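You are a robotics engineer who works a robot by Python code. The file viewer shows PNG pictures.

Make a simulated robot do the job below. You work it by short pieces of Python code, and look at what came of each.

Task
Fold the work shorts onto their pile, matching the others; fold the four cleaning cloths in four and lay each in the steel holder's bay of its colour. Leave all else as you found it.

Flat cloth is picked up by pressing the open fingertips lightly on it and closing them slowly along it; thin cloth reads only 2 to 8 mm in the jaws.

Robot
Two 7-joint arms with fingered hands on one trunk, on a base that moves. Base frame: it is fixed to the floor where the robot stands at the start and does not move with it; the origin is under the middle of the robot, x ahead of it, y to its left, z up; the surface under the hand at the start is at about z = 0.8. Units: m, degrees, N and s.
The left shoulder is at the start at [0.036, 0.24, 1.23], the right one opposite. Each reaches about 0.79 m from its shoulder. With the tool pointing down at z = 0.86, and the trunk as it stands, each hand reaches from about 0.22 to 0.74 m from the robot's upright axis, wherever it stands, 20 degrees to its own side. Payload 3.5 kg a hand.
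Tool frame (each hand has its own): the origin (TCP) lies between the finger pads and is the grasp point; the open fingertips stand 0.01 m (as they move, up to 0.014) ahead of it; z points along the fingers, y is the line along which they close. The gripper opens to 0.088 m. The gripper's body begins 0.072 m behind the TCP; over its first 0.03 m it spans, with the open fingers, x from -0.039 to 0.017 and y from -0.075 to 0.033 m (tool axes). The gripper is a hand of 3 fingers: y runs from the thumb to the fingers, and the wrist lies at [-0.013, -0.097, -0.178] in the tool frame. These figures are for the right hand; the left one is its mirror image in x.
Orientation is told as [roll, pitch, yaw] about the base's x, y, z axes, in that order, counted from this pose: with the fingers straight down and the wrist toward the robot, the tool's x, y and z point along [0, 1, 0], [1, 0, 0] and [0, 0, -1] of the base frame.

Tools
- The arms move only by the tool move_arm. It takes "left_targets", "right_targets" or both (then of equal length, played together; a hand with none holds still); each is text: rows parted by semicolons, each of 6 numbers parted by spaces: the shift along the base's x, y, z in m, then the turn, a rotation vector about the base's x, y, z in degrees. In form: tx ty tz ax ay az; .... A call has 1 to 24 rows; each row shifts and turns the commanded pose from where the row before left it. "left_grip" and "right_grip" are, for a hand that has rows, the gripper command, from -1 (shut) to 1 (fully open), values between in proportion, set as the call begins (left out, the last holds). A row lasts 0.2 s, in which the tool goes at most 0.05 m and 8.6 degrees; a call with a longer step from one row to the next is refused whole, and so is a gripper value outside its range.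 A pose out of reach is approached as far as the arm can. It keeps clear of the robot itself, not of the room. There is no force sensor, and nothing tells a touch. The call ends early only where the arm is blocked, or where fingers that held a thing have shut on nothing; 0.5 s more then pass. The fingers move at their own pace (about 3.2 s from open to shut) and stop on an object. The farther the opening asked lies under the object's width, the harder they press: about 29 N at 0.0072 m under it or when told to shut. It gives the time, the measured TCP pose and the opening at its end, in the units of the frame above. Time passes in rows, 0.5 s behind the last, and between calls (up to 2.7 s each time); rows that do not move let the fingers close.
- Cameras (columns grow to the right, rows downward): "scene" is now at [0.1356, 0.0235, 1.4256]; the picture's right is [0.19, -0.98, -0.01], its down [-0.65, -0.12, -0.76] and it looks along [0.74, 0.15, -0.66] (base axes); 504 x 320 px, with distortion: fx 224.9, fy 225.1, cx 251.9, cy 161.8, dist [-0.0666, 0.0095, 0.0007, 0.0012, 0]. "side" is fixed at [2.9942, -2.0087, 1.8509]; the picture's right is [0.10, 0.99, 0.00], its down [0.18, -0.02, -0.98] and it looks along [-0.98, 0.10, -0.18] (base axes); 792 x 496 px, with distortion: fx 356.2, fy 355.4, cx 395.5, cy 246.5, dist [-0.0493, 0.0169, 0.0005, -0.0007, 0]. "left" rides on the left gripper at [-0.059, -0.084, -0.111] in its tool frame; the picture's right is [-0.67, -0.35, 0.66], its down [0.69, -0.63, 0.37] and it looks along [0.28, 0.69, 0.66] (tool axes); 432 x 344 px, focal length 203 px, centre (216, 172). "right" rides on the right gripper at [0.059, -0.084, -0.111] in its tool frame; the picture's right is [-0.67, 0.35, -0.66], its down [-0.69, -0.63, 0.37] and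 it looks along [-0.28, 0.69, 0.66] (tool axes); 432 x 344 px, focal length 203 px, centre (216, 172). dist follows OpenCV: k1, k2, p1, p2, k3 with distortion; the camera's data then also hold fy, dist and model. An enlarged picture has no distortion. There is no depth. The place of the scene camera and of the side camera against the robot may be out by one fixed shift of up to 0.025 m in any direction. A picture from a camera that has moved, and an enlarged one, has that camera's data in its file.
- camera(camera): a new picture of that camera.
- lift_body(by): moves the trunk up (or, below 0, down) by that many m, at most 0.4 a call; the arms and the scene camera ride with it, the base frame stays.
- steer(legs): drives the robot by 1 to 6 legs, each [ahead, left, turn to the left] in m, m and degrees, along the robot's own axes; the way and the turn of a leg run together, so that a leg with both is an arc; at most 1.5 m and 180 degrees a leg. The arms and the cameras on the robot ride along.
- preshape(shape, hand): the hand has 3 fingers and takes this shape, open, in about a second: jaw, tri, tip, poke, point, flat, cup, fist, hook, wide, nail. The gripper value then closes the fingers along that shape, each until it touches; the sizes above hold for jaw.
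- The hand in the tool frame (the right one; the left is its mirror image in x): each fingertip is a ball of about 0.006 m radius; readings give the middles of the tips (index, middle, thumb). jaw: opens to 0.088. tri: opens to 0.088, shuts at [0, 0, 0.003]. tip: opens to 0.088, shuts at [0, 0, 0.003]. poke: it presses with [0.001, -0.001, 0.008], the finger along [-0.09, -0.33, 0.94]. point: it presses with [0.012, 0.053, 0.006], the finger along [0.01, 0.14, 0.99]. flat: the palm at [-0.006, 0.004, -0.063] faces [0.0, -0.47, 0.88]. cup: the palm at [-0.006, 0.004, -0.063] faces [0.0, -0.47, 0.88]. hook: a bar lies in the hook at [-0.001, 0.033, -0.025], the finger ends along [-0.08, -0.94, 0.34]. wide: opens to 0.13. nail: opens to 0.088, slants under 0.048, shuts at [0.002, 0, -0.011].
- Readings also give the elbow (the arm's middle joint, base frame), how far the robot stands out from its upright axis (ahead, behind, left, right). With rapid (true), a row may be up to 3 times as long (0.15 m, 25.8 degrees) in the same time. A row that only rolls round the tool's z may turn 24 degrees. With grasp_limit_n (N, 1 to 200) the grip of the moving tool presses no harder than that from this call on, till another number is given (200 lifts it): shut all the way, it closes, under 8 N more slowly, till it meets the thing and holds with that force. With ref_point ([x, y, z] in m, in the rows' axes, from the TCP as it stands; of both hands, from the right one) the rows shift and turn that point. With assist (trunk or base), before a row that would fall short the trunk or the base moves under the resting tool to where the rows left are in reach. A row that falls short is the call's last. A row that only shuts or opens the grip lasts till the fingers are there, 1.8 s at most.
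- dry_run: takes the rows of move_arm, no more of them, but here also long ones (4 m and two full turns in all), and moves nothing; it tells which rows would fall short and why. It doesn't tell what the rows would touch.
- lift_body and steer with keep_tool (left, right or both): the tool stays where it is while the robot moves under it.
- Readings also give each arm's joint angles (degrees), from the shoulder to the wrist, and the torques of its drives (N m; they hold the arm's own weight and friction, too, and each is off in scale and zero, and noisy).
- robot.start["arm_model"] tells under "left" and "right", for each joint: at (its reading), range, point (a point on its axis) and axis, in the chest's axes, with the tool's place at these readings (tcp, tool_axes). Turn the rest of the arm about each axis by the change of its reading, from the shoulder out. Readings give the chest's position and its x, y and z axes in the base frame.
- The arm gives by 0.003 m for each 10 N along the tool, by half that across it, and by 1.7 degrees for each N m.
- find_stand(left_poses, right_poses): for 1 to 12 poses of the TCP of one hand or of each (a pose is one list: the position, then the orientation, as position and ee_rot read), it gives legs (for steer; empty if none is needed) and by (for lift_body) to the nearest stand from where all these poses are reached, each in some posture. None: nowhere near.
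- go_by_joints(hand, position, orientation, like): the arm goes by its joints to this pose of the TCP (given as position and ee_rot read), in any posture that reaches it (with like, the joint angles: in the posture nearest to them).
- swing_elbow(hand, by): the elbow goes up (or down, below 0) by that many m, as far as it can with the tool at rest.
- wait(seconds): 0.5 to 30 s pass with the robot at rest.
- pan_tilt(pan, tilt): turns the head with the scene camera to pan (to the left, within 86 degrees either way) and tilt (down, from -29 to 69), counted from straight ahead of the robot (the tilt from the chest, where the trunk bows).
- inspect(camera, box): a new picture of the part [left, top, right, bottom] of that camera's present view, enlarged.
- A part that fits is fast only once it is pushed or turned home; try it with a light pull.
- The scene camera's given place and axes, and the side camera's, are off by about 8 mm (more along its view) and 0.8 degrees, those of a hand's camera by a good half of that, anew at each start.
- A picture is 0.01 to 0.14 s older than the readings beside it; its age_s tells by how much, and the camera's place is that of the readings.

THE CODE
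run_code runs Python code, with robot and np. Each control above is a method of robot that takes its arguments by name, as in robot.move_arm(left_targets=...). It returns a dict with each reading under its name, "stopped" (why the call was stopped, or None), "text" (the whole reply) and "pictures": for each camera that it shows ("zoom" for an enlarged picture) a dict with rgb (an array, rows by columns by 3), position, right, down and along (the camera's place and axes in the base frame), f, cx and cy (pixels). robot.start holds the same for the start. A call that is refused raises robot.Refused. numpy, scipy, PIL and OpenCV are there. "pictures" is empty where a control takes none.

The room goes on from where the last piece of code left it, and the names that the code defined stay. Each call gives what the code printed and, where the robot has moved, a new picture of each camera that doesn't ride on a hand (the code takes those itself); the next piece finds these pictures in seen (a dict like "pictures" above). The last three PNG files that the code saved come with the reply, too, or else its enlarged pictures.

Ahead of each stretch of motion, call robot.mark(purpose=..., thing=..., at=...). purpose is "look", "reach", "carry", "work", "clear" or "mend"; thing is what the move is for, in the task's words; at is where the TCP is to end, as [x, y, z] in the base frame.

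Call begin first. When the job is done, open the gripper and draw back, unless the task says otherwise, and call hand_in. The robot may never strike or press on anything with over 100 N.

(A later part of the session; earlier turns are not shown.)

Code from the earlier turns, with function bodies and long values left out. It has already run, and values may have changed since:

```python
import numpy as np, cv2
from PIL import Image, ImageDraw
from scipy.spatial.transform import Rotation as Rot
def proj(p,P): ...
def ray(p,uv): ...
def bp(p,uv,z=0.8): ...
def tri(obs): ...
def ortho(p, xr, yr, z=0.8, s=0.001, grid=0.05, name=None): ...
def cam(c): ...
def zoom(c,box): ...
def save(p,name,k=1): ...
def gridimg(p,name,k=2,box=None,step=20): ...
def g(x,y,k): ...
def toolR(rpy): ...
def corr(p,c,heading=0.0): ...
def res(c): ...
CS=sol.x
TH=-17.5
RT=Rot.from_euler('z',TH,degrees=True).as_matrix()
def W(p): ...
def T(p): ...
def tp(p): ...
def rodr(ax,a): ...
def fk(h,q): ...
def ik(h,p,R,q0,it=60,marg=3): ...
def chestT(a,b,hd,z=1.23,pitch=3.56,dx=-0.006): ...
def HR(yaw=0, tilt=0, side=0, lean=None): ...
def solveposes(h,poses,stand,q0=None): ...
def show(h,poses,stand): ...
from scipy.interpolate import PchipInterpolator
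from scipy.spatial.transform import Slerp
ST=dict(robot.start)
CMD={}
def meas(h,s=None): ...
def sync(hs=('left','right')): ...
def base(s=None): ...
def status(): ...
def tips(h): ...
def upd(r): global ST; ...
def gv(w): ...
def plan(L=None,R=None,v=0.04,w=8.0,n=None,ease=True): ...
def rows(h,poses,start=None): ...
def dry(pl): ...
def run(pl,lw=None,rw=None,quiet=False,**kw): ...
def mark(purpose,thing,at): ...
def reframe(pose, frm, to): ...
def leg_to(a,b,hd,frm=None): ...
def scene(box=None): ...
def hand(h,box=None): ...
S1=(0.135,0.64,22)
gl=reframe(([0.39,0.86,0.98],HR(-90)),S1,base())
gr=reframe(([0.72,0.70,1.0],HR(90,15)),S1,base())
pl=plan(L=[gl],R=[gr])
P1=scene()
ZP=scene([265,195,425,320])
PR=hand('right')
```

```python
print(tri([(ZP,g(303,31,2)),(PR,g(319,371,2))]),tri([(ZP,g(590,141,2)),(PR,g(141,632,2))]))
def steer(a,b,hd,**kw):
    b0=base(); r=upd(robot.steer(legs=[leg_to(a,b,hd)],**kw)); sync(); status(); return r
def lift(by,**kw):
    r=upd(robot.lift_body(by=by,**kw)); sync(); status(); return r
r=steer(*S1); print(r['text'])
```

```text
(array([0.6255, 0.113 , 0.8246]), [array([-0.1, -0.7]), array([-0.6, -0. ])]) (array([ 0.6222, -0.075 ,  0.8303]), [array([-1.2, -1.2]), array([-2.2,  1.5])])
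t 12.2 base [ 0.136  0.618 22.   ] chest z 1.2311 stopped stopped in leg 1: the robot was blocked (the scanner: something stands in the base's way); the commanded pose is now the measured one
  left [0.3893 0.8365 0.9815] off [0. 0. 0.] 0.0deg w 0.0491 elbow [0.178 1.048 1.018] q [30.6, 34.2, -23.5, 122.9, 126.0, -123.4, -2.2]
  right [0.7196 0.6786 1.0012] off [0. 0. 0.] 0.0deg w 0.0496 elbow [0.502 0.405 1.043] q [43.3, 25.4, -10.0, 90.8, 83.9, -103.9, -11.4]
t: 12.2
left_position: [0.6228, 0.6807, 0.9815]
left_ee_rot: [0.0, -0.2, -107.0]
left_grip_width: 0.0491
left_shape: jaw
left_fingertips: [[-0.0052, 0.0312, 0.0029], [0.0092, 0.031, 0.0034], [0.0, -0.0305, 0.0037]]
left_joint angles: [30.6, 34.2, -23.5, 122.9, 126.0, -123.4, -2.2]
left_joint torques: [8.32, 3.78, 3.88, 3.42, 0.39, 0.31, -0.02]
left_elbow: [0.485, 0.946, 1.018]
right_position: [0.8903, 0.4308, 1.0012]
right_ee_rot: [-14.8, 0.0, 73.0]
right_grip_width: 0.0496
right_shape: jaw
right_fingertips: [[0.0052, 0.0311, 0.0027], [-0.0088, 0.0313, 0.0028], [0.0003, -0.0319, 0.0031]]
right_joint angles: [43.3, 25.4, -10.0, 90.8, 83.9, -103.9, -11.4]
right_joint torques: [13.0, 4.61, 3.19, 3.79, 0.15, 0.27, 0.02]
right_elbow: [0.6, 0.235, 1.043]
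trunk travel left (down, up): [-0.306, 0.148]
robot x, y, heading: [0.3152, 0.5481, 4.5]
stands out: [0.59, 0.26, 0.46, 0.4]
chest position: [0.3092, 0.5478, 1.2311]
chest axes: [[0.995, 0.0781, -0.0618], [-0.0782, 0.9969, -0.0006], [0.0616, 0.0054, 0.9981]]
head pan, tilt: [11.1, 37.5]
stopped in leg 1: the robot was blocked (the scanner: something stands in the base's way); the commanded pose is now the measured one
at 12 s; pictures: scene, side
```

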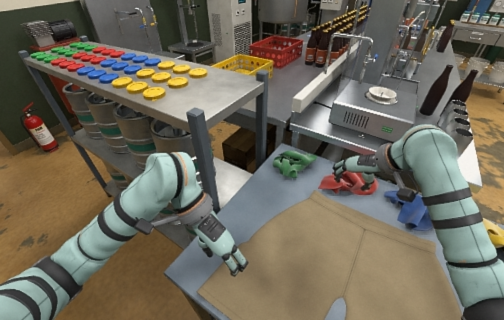

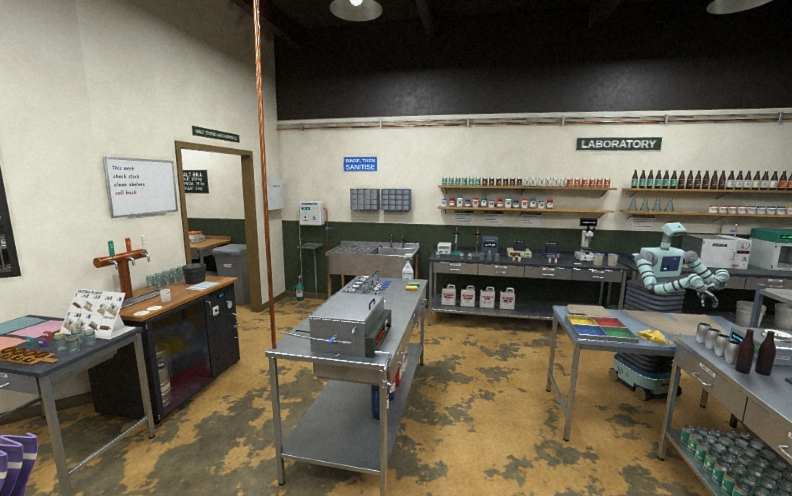

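```python
for z in (1.17,1.14):
    for t in (10,15,20): show('right',[([0.80,0.765,0.81],HR(90,t))],(0.136,0.618,22,z))
mark('reach','work shorts',[0.39,0.885,0.81])
lift(-0.08)
mark('look','work shorts',CMD['right'][0])
upd(robot.pan_tilt(pan=-20,tilt=55)); print(ST['chest position'],ST['chest axes'],ST['stands out'])
P2=scene(); ortho(P2,(0.25,1.1),(0.1,1.1),s=0.001,name='a.png')
PL=hand('left'); PR=hand('right'); save(PL,'b.png',2); save(PR,'c.png',2)
```

```text
right [0.8   0.765 0.81 ] err 0.011 [ 74.   9. -14.   5.  81. -60. -67.] elbow [0.53 0.55 1.1 ] wrist [0.77 0.67 0.99]
   right [0.8   0.765 0.81 ] err 0.000 [ 66.  11. -17.  22.  76. -60. -59.] elbow [0.52 0.53 1.06] wrist [0.77 0.67 0.98]
   right [0.8   0.765 0.81 ] err 0.000 [ 60.  14. -23.  36.  73. -58. -52.] elbow [0.52 0.5  1.03] wrist [0.75 0.67 0.98]
   right [0.8   0.765 0.81 ] err 0.001 [ 74.  10. -10.  11.  76. -66. -60.] elbow [0.53 0.55 1.07] wrist [0.78 0.67 0.99]
   right [0.8   0.765 0.81 ] err 0.000 [ 63.  13. -16.  34.  73. -68. -49.] elbow [0.53 0.51 1.02] wrist [0.77 0.67 0.98]
   right [0.8   0.765 0.81 ] err 0.000 [ 59.  15. -21.  43.  70. -64. -45.] elbow [0.52 0.5  1.  ] wrist [0.75 0.67 0.98]
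t 13.8 base [ 0.136  0.618 22.   ] chest z 1.1492 stopped None
  left [0.3891 0.8355 0.9024] off [0. 0. 0.] 0.0deg w 0.0491 elbow [0.2   1.138 1.053] q [51.1, 60.2, -48.5, 130.2, 118.7, -81.2, -17.5]
  right [0.7195 0.6779 0.9225] off [0. 0. 0.] 0.0deg w 0.0496 elbow [0.553 0.334 1.028] q [52.5, 49.0, -32.9, 99.0, 91.5, -79.8, -5.5]
[0.3339, 0.5491, 1.1492] [[0.9869, 0.0775, -0.1414], [-0.0782, 0.9969, 0.0], [0.141, 0.0111, 0.9899]] [0.59, 0.26, 0.53, 0.5]
at 15 s; pictures: scene, side, a.png, b.png, c.png
```

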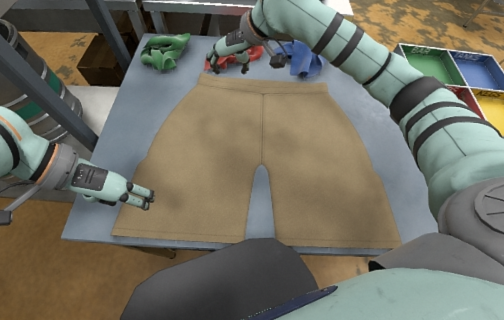

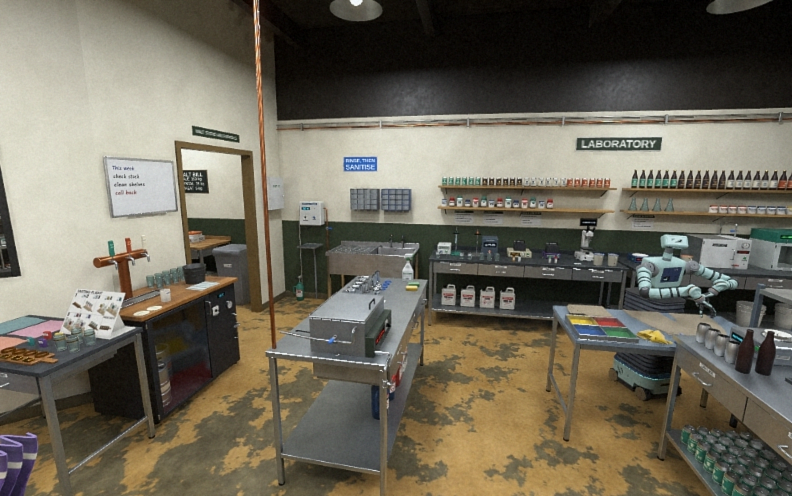

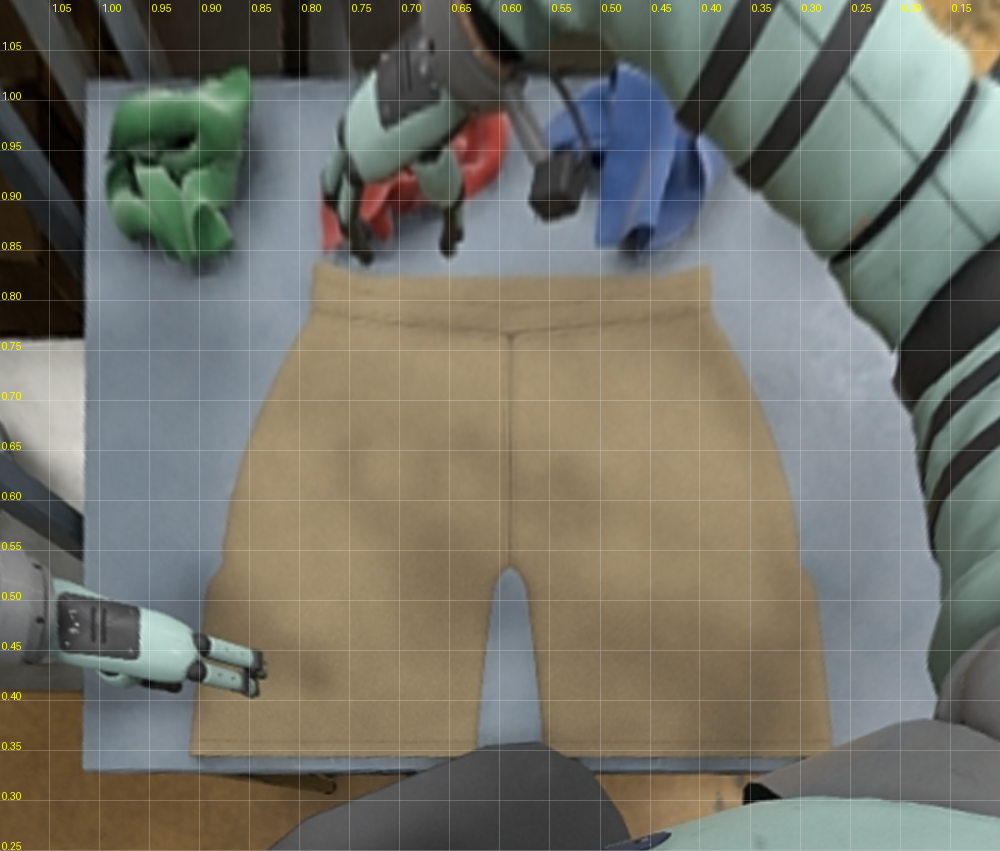

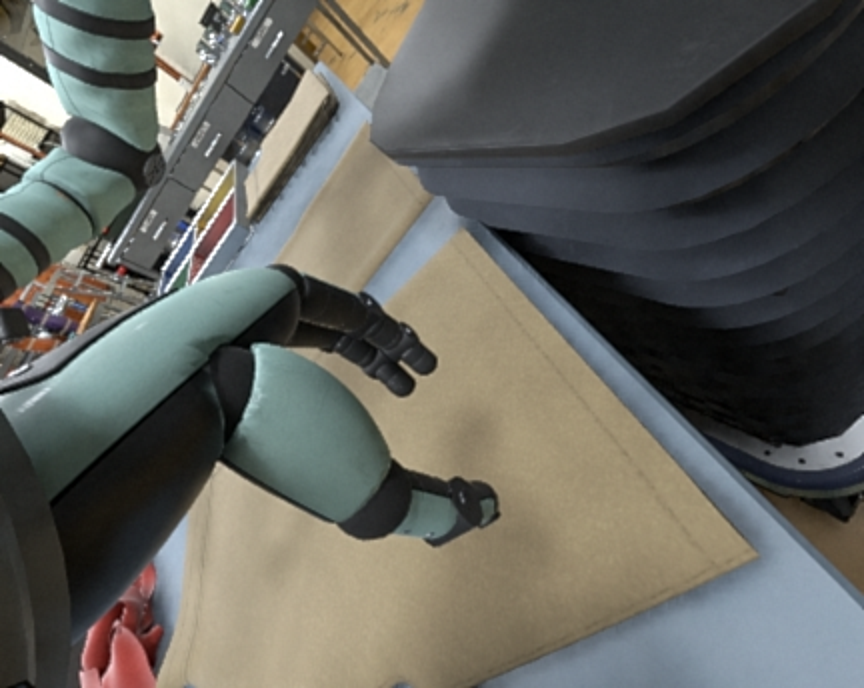

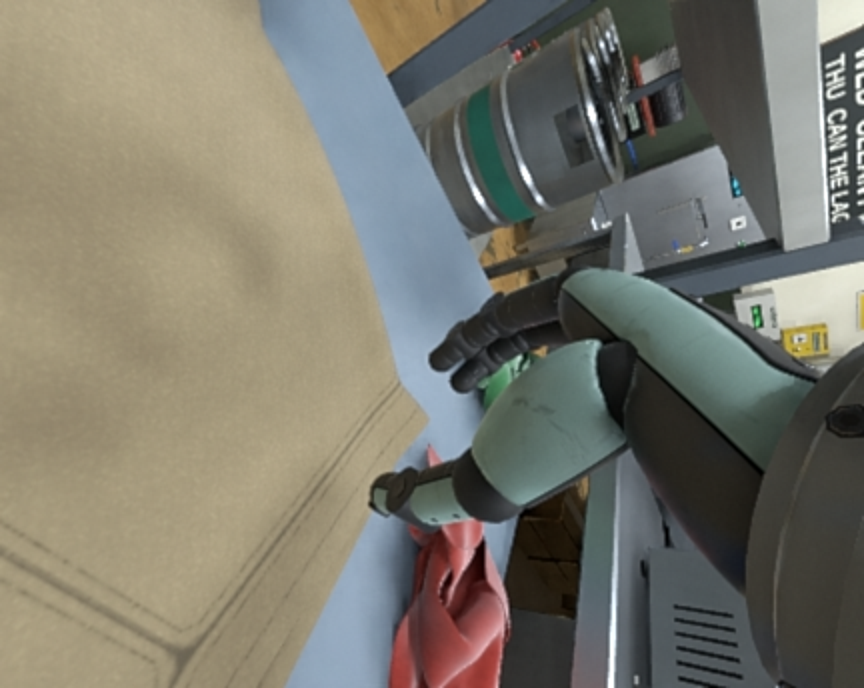

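```python
print(PL['position'],P2['position'])
ZB=hand('left',[170,0,330,140])
I=Image.fromarray(ZB['rgb']).resize((864,688),Image.BICUBIC); D=ImageDraw.Draw(I)
for a_,c in ((0.327,'red'),(0.30,'yellow'),(0.27,'cyan')):
    for b_ in (0.55,):
        P=np.array([[a_,b_,z] for z in np.arange(0.7,1.0,0.05)]); uv=(proj(ZB,P)+.5)*2
        D.line([tuple(x) for x in uv],fill=c)
        for x,z in zip(uv,P[:,2]): D.text(tuple(x),'%.2f'%z,fill=c)
I.save('a.png')
ortho(PL,(0.3,0.5),(0.78,0.98),s=0.0003,grid=0.02,name='b.png')
ortho(PR,(0.7,0.9),(0.68,0.88),s=0.0003,grid=0.02,name='c.png')
```

```text
[0.3292 0.9194 1.0125] [0.288  0.6337 1.3013]
at 15 s; pictures: a.png, b.png, c.png
```

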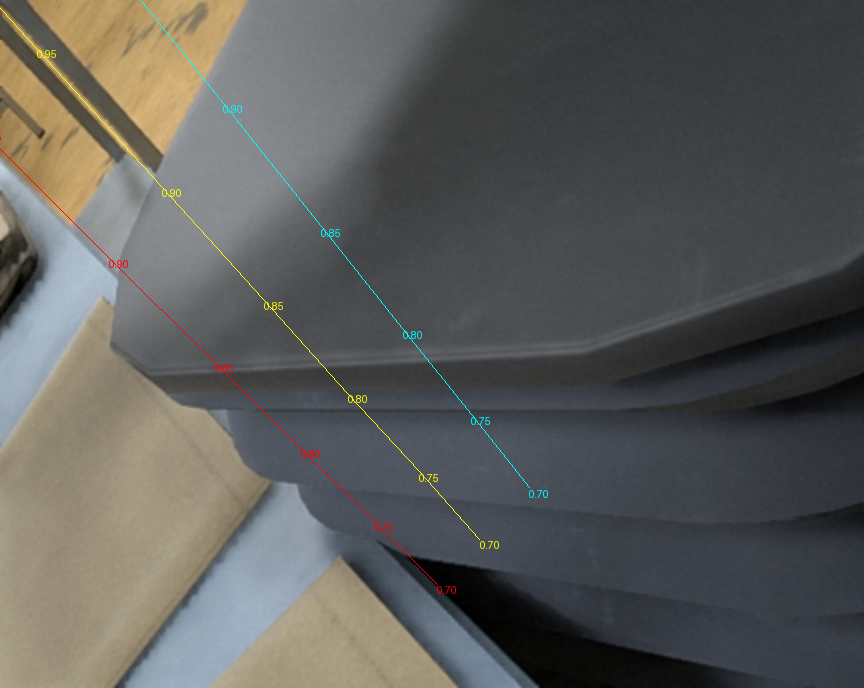

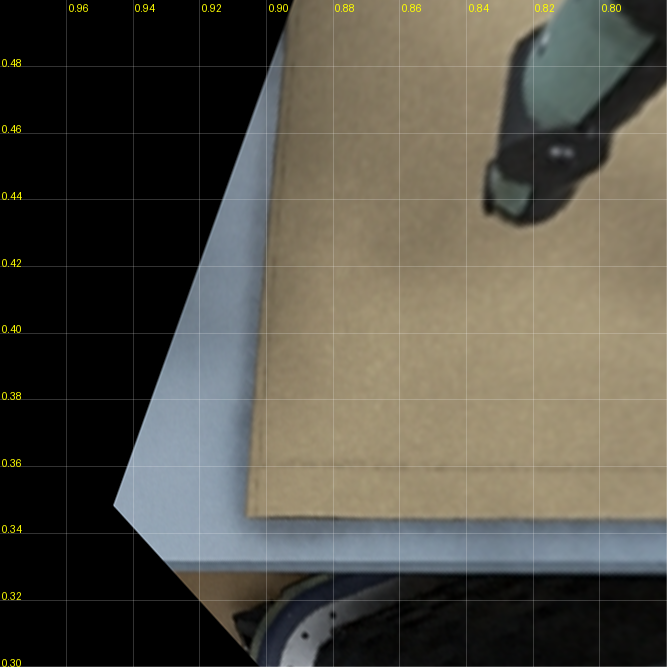

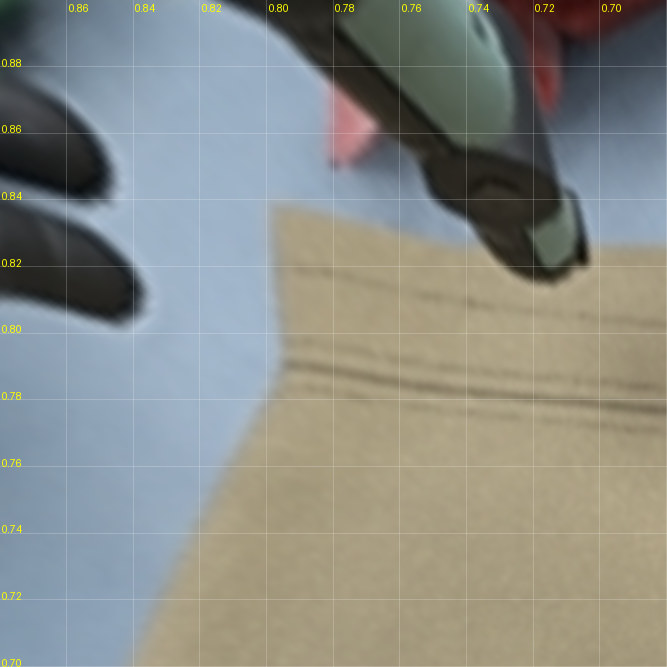

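```python
ZB2=hand('left',[190,70,290,150])
I=Image.fromarray(ZB2['rgb']).resize((864,688),Image.BICUBIC); D=ImageDraw.Draw(I)
for b_ in np.arange(0.3,0.8,0.05):
    x=(proj(ZB2,[0.328,b_,0.8])+.5)*2; D.ellipse([x[0]-2,x[1]-2,x[0]+2,x[1]+2],fill='red'); D.text(tuple(x),'%.2f'%b_,fill='red')
I.save('a.png')
save(zoom('side',[610,270,730,345]),'b.png',1.5)
ZC=scene([110,215,410,320]); gridimg(ZC,'c.png',2)
```

```text
at 15 s; pictures: a.png, b.png, c.png
```

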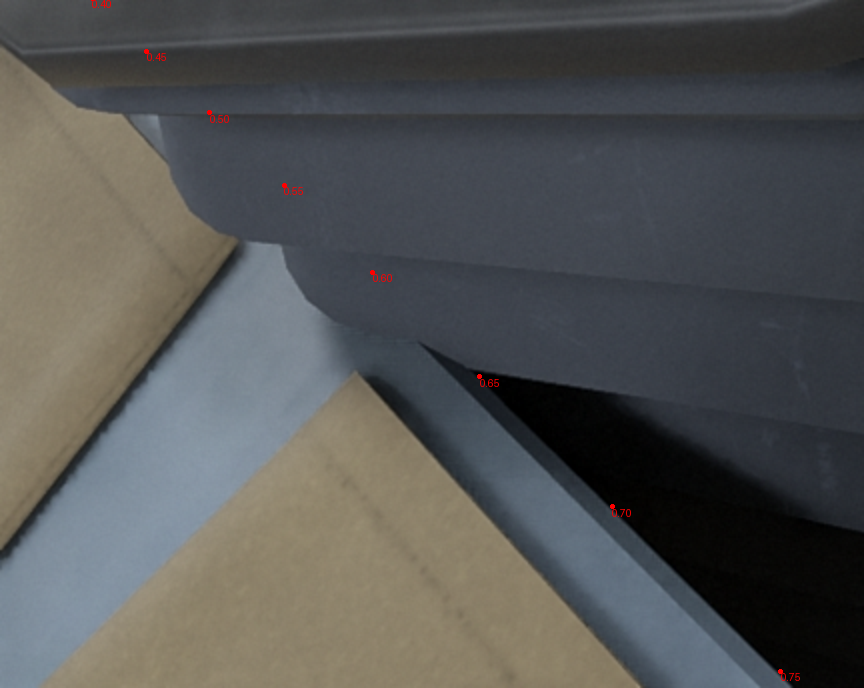

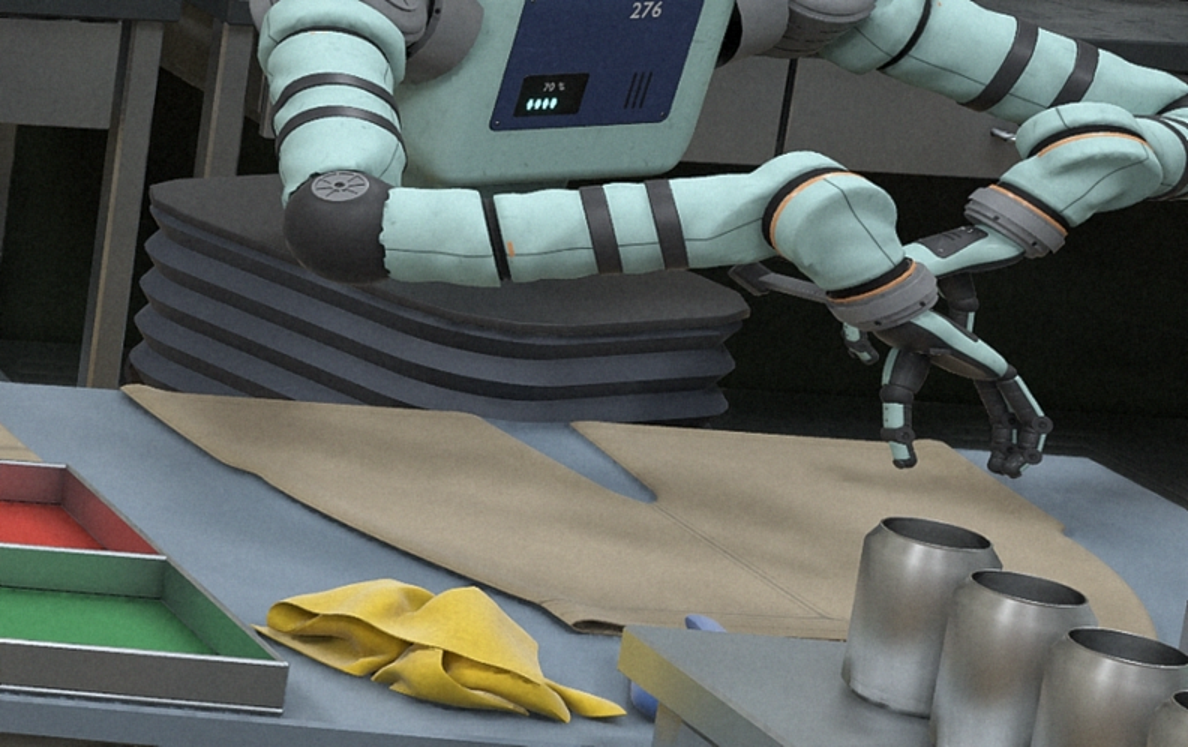

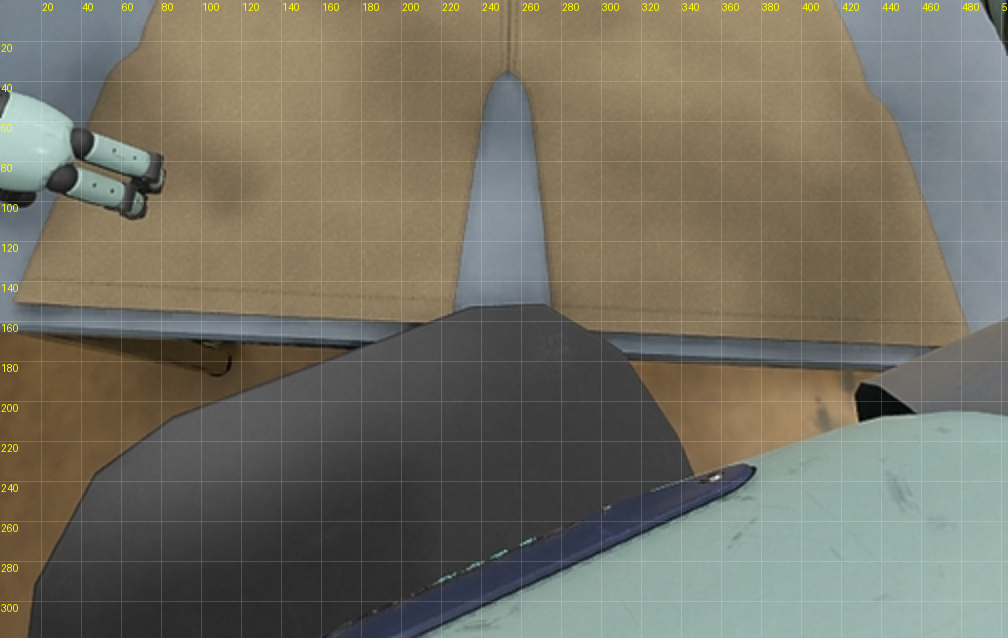

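```python
print(tri([(ZC,g(470,308,2)),(ZB,g(145,372,2))]),tri([(ZC,g(546,304,2)),(ZB,g(111,346,2))]))
def chest_now(): return T(ST['chest position']), RT.T@np.array(ST['chest axes']).T
def qnow(h): return np.radians(ST[h+'_joint angles'])
def show2(h,poses,stand=None):
    c,Rc=chest_now()
    if stand is not None: c,Rc=reframe((c,Rc),base(),stand)
    q=qnow(h)
    for p,R in poses:
        q,e=ik(h,Rc.T@(np.array(p)-c),Rc.T@R,q); pts=fk(h,q)[2]@Rc.T+c
        print('  ',h,np.array(p),'err %.3f'%e,np.round(np.degrees(q)),'elbow',np.round(pts[3],2),'wrist',np.round(pts[5],2))
s1=(0.10,0.625,22); s2=(0.10,0.325,22)
for t in (15,20): show2('right',[([0.805,0.76,0.81],HR(90,t))],s1)
show2('left',[([0.385,0.87,0.81],HR(-90)),([0.385,0.74,0.98],HR(-90,0,10))],s1)
show2('left',[([0.385,0.44,0.98],HR(-90,0,10)),([0.385,0.30,0.82],HR(-90,0,30))],s2)
show2('right',[([0.805,0.44,0.88],HR(90,20,10)),([0.805,0.415,0.82],HR(90,20,30))],s2)
```

```text
(array([0.3424, 0.6164, 0.8935]), [array([ 0. , -0.6]), array([ 0.8, -0.7])]) (array([0.3462, 0.5742, 0.8909]), [array([ 0., -0.]), array([ 0.1, -0. ])])
   right [0.805 0.76  0.81 ] err 0.000 [ 72.  19. -31.  25.  90. -62. -56.] elbow [0.53 0.52 1.04] wrist [0.77 0.66 0.99]
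   right [0.805 0.76  0.81 ] err 0.000 [ 66.  22. -32.  38.  83. -58. -51.] elbow [0.52 0.5  1.02] wrist [0.76 0.66 0.98]
   left [0.385 0.87  0.81 ] err 0.000 [ 43.  53. -51. 113. 113. -81. -35.] elbow [0.16 1.12 1.  ] wrist [0.4  0.97 0.99]
   left [0.385 0.74  0.98 ] err 0.000 [ 80.  40. -58. 125. 120. -91.  14.] elbow [0.31 1.07 1.11] wrist [0.4  0.8  1.17]
   left [0.385 0.44  0.98 ] err 0.000 [ 81.  41. -59. 126. 120. -89.  13.] elbow [0.31 0.77 1.12] wrist [0.4  0.5  1.17]
   left [0.385 0.3   0.82 ] err 0.000 [ 84.   1. -85.  95.  98. -92.  28.] elbow [0.37 0.58 1.06] wrist [0.4  0.29 1.02]
   right [0.805 0.44  0.88 ] err 0.000 [ 61.  31. -27.  56.  92. -64. -47.] elbow [0.53 0.14 1.02] wrist [0.76 0.31 1.03]
   right [0.805 0.415 0.82 ] err 0.000 [ 53.  25. -10.  41. 116. -63. -85.] elbow [0.5  0.14 0.97] wrist [0.77 0.24 0.92]
at 15 s; pictures: none, as the robot has not moved
```

```python
mark('reach','work shorts',[0.378,0.864,0.81])
steer(0.10,0.622,22)
pl=plan(L=[([0.378,0.864,0.84],HR(-90)),([0.378,0.864,0.810],None)],R=[([0.805,0.755,0.84],HR(90,15)),([0.805,0.755,0.810],None)],v=[0.035,0.012])
dry(pl); run(pl)
print(tips('left'),tips('right'),ST['left_joint torques'],ST['right_joint torques'])
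def tipzoom(h,name=None,half=60):
    p=hand(h); c=proj(p,meas(h)[0]); c=np.clip(c,[half*1.25,half],[432-half*1.25,344-half])
    z=hand(h,[c[0]-half*1.25,c[1]-half,c[0]+half*1.25,c[1]+half])
    if name: save(z,name,2)
    return z
tipzoom('left','a.png',70); tipzoom('right','b.png',70)
```

```text
t 16.5 base [ 0.101  0.622 21.9  ] chest z 1.1493 stopped None
  left [0.351  0.8405 0.9024] off [0. 0. 0.] 0.0deg w 0.0491 elbow [0.163 1.142 1.053] q [51.0, 60.2, -48.4, 130.0, 118.9, -81.2, -17.8]
  right [0.6813 0.6824 0.9225] off [0. 0. 0.] 0.0deg w 0.0496 elbow [0.517 0.339 1.027] q [52.4, 48.8, -32.8, 98.8, 91.5, -79.8, -5.7]
9 rows; dry: every row is in reach
left fingertips at the last pose, as now bent (base frame): [[0.608, 0.682, 0.806], [0.621, 0.678, 0.806], [0.631, 0.739, 0.807]]
right fingertips at the last pose, as now bent (base frame): [[1.002, 0.508, 0.805], [1.015, 0.504, 0.808], [0.988, 0.447, 0.806]]
t 18.6 base [ 0.102  0.622 21.9  ] chest z 1.1495 stopped None
  left [0.3795 0.8633 0.8113] off [ 1.5 -0.7  1.3] 0.4deg w 0.0491 elbow [0.155 1.122 1.004] q [43.0, 53.7, -51.3, 114.7, 113.0, -79.9, -34.2]
  right [0.8081 0.7565 0.8111] off [3.1 1.5 1.1] 0.2deg w 0.0496 elbow [0.525 0.526 1.051] q [72.9, 18.4, -30.2, 22.3, 91.4, -61.7, -58.9]
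[[0.3742 0.8321 0.8086]
 [0.3886 0.8322 0.8081]
 [0.3794 0.8953 0.8077]] [[0.8037 0.7876 0.8071]
 [0.8172 0.7879 0.8107]
 [0.8094 0.7242 0.8093]] [6.35, 5.87, 3.32, 1.4, -0.29, -0.38, -0.12] [12.93, 3.68, 0.73, 1.42, -0.17, -0.28, -0.03]
at 19 s; pictures: scene, side, a.png, b.png
```

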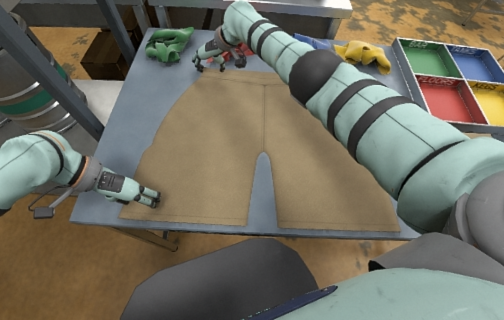

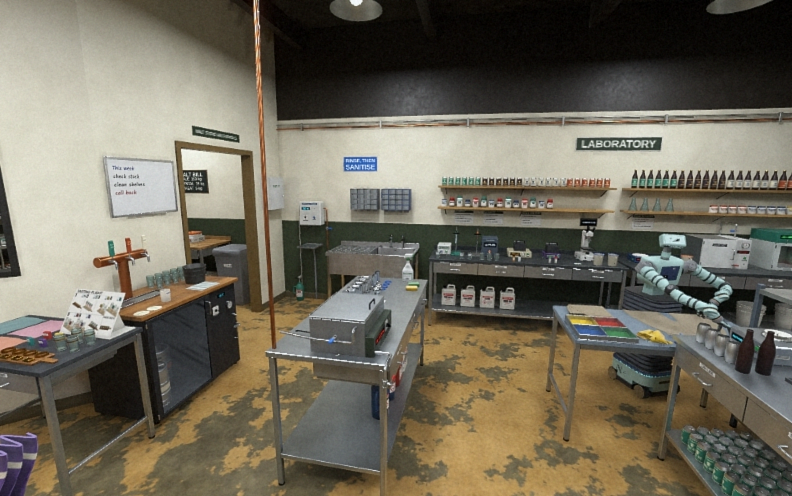

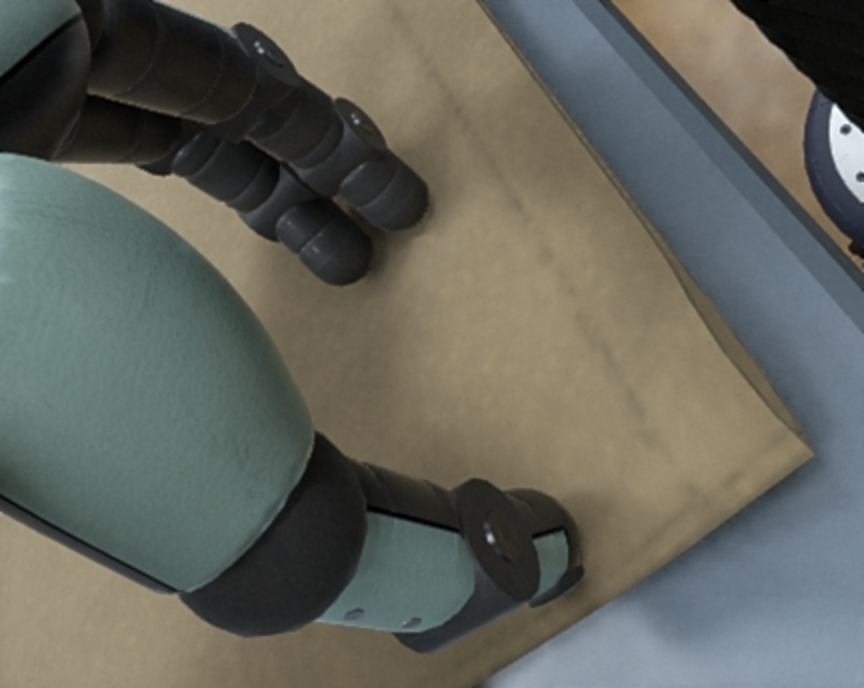

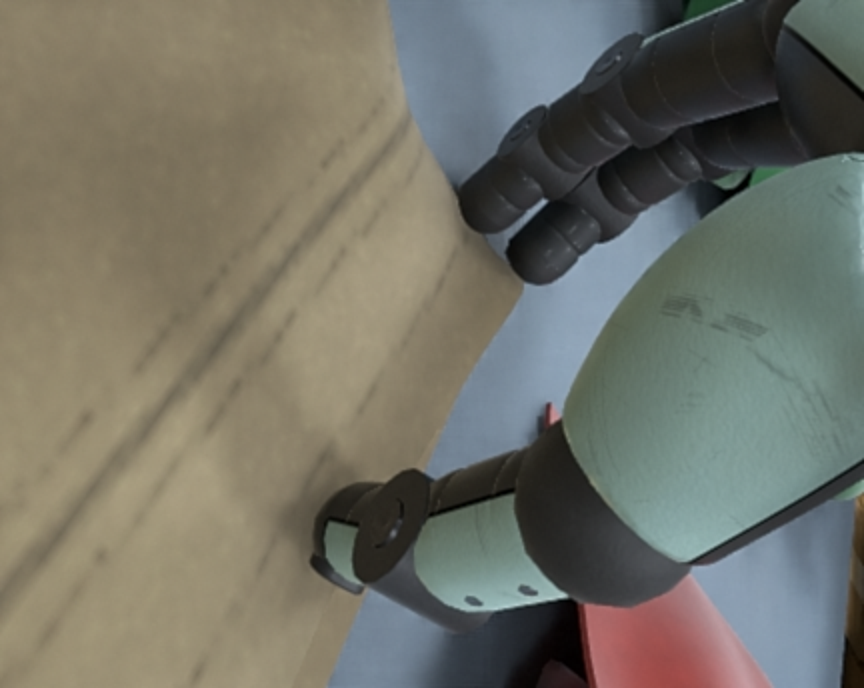

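```python
def pinch(dl=None,dr=None,n=10,press=0.002,hold=2):
    # press lightly, then shut while the TCP slides by dl / dr
    pl={}
    for h,d in (('left',dl),('right',dr)):
        if d is None: continue
        p,R=CMD[h]; pl[h]=[(p-[0,0,press],R)]
    if press: run(pl,quiet=True)
    pl={}
    for h,d in (('left',dl),('right',dr)):
        if d is None: continue
        p,R=CMD[h]; pl[h]=[(p+np.array(d)*min(i/n,1),R) for i in range(1,n+1+hold)]
    return run(pl,lw=None if dl is None else 0,rw=None if dr is None else 0)
mark('reach','work shorts',[0.378,0.845,0.808])
pinch([0,-0.02,0],[-0.003,-0.02,0],n=9)
print(tips('left'),tips('right'),ST['left_joint torques'],ST['right_joint torques'])
tipzoom('left','a.png',70); tipzoom('right','b.png',70)
```

```text
t 21.8 base [ 0.102  0.622 21.9  ] chest z 1.1494 stopped None
  left [0.3799 0.8424 0.8117] off [ 1.9 -1.6  3.7] 0.4deg w 0.0053 elbow [0.164 1.115 0.998] q [44.1, 51.3, -52.9, 115.7, 110.1, -79.3, -30.7]
  right [0.8044 0.7367 0.8123] off [2.4 1.7 4.3] 0.5deg w 0.0 elbow [0.527 0.49  1.03 ] q [67.1, 23.3, -30.7, 34.9, 90.4, -64.0, -52.4]
[[0.3745 0.8382 0.8088]
 [0.3893 0.8384 0.8084]
 [0.3801 0.8577 0.8083]] [[0.8005 0.7545 0.8066]
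 [0.815  0.7381 0.81  ]
 [0.8071 0.7256 0.8086]] [5.06, 7.04, 1.9, 0.44, -0.64, -0.85, -0.13] [9.44, 5.25, 0.11, 0.09, -0.77, -0.8, -0.03]
at 23 s; pictures: scene, side, a.png, b.png
```

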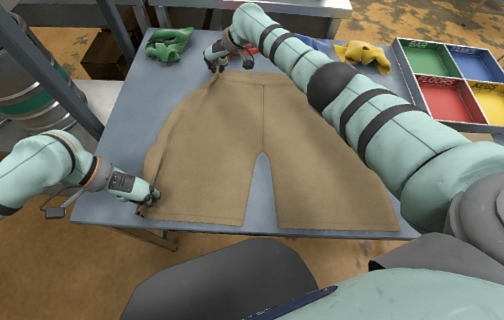

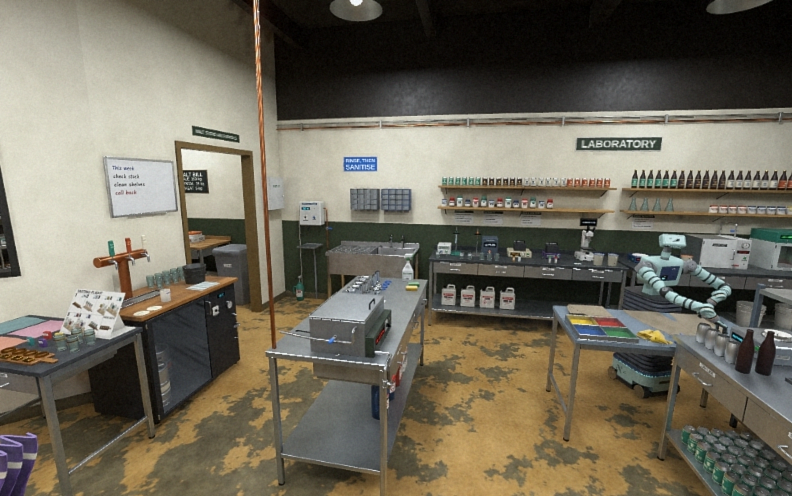

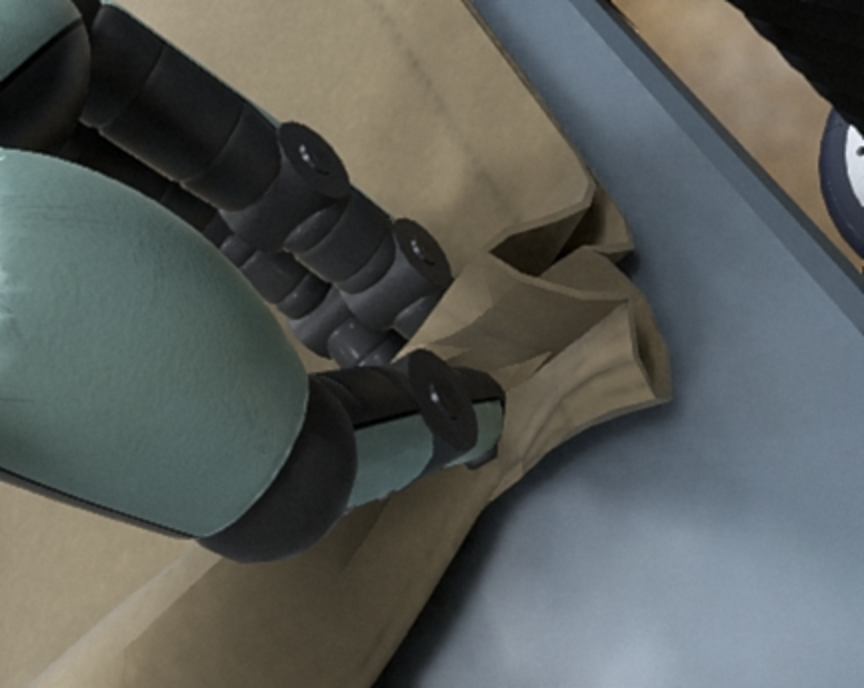

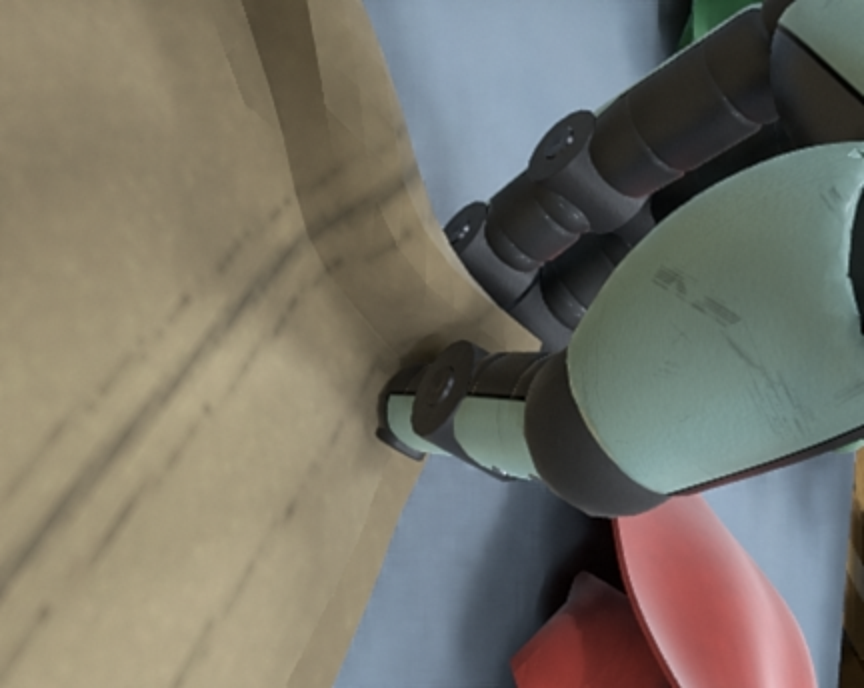

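```python
mark('work','work shorts',[0.38,0.355,0.83])
pl=plan(L=[([0.380,0.835,0.85],None),([0.384,0.79,0.935],HR(-90,0,6)),([0.386,0.72,0.985],HR(-90,0,12))],
        R=[([0.802,0.735,0.835],None),([0.802,0.732,0.87],HR(90,15,3)),([0.802,0.722,0.892],HR(90,15,6))],v=[0.015,0.025,0.025])
dry(pl); run(pl)
print(ST['left_fingertips'],ST['right_fingertips'])
tipzoom('left','a.png',100); tipzoom('right','b.png',100)
save(zoom('side',[630,260,750,345]),'c.png',1.2)
```

```text
12 rows; dry: every row is in reach
left fingertips at the last pose, as now bent (base frame): [[0.582, 0.572, 0.982], [0.594, 0.566, 0.981], [0.589, 0.581, 0.985]]
right fingertips at the last pose, as now bent (base frame): [[0.982, 0.453, 0.887], [0.994, 0.446, 0.889], [0.983, 0.437, 0.887]]
t 26.5 base [ 0.102  0.622 21.9  ] chest z 1.1494 stopped None
  left [0.3879 0.7205 0.985 ] off [ 1.9  0.5 -0. ] 0.3deg w 0.0 elbow [0.323 1.051 1.134] q [85.5, 37.4, -61.7, 123.8, 120.1, -89.5, 16.7]
  right [0.8042 0.7223 0.8906] off [ 2.2  0.3 -1.4] 0.4deg w 0.0 elbow [0.535 0.44  1.035] q [64.2, 32.2, -27.3, 53.7, 95.5, -72.6, -40.2]
[[-0.0048, 0.0009, 0.0028], [0.0089, -0.0003, 0.0036], [-0.0009, -0.0112, 0.0032]] [[0.0059, 0.0044, 0.0034], [-0.0069, 0.0024, 0.0051], [-0.0016, -0.0116, 0.0029]]
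at 28 s; pictures: scene, side, a.png, b.png, c.png
```

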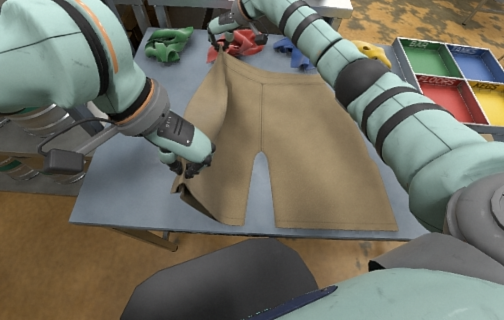

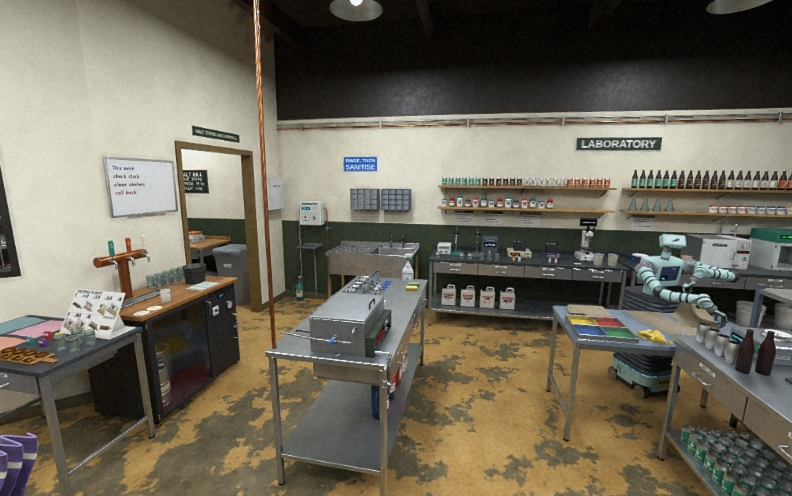

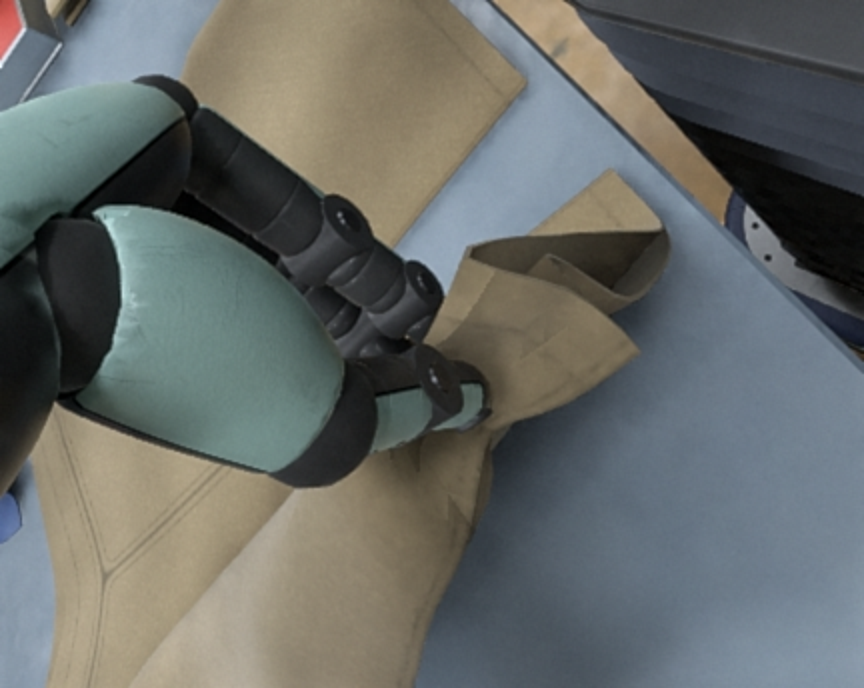

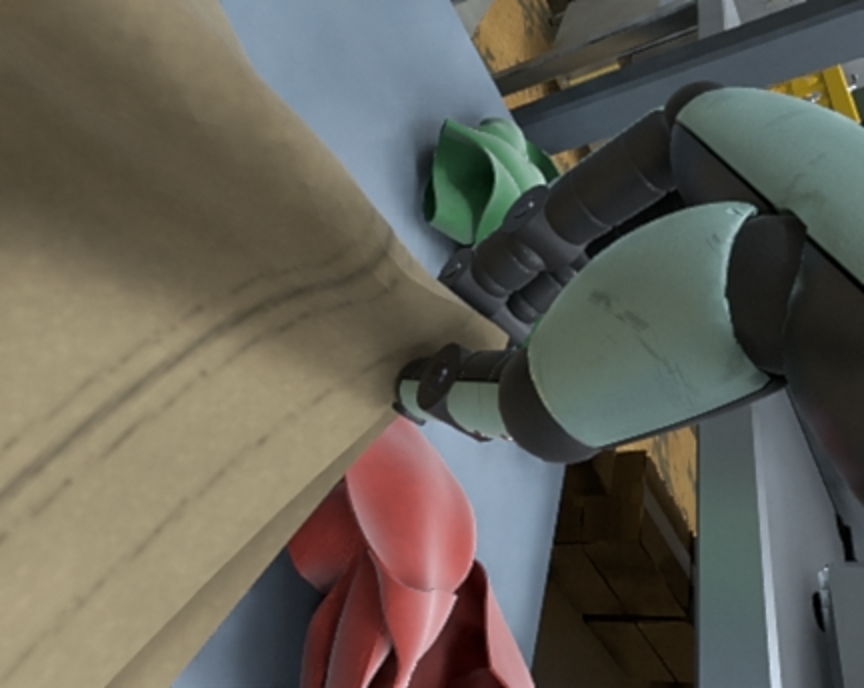

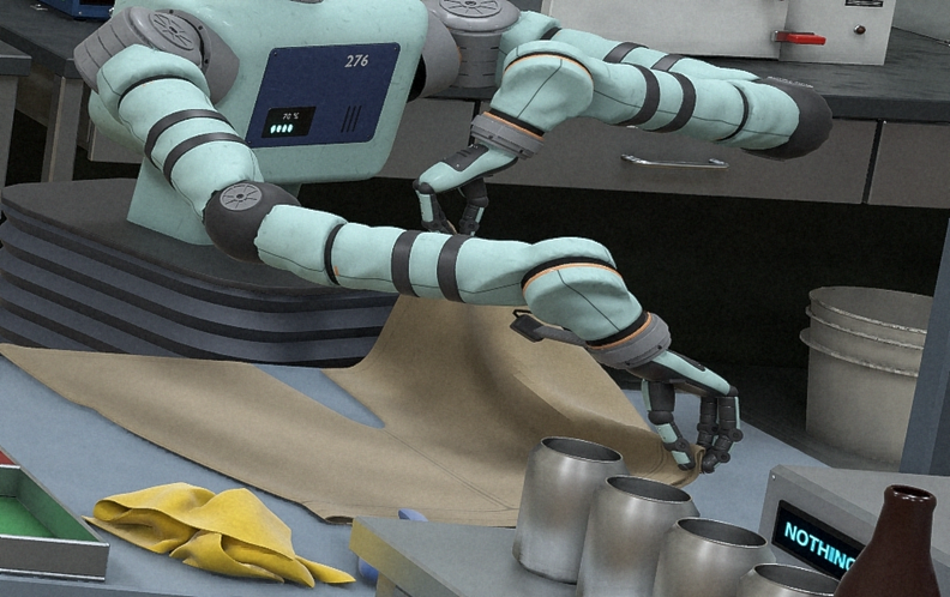

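```python
b0=base()
steer(b0[0],b0[1]-0.255,b0[2])
tipzoom('left','a.png',130); tipzoom('right','b.png',130)
P3=scene(); ortho(P3,(0.25,1.0),(0.1,0.9),s=0.001,name='c.png')
```

```text
t 30.1 base [ 0.103  0.366 21.9  ] chest z 1.1494 stopped None
  left [0.389  0.4628 0.9845] off [0. 0. 0.] 0.0deg w 0.0 elbow [0.324 0.792 1.134] q [85.5, 37.3, -61.8, 123.7, 120.1, -89.4, 16.7]
  right [0.805  0.4656 0.8911] off [0. 0. 0.] 0.0deg w 0.0 elbow [0.537 0.184 1.035] q [64.3, 32.1, -27.3, 53.7, 95.5, -72.6, -40.2]
at 30 s; pictures: scene, side, a.png, b.png, c.png
```

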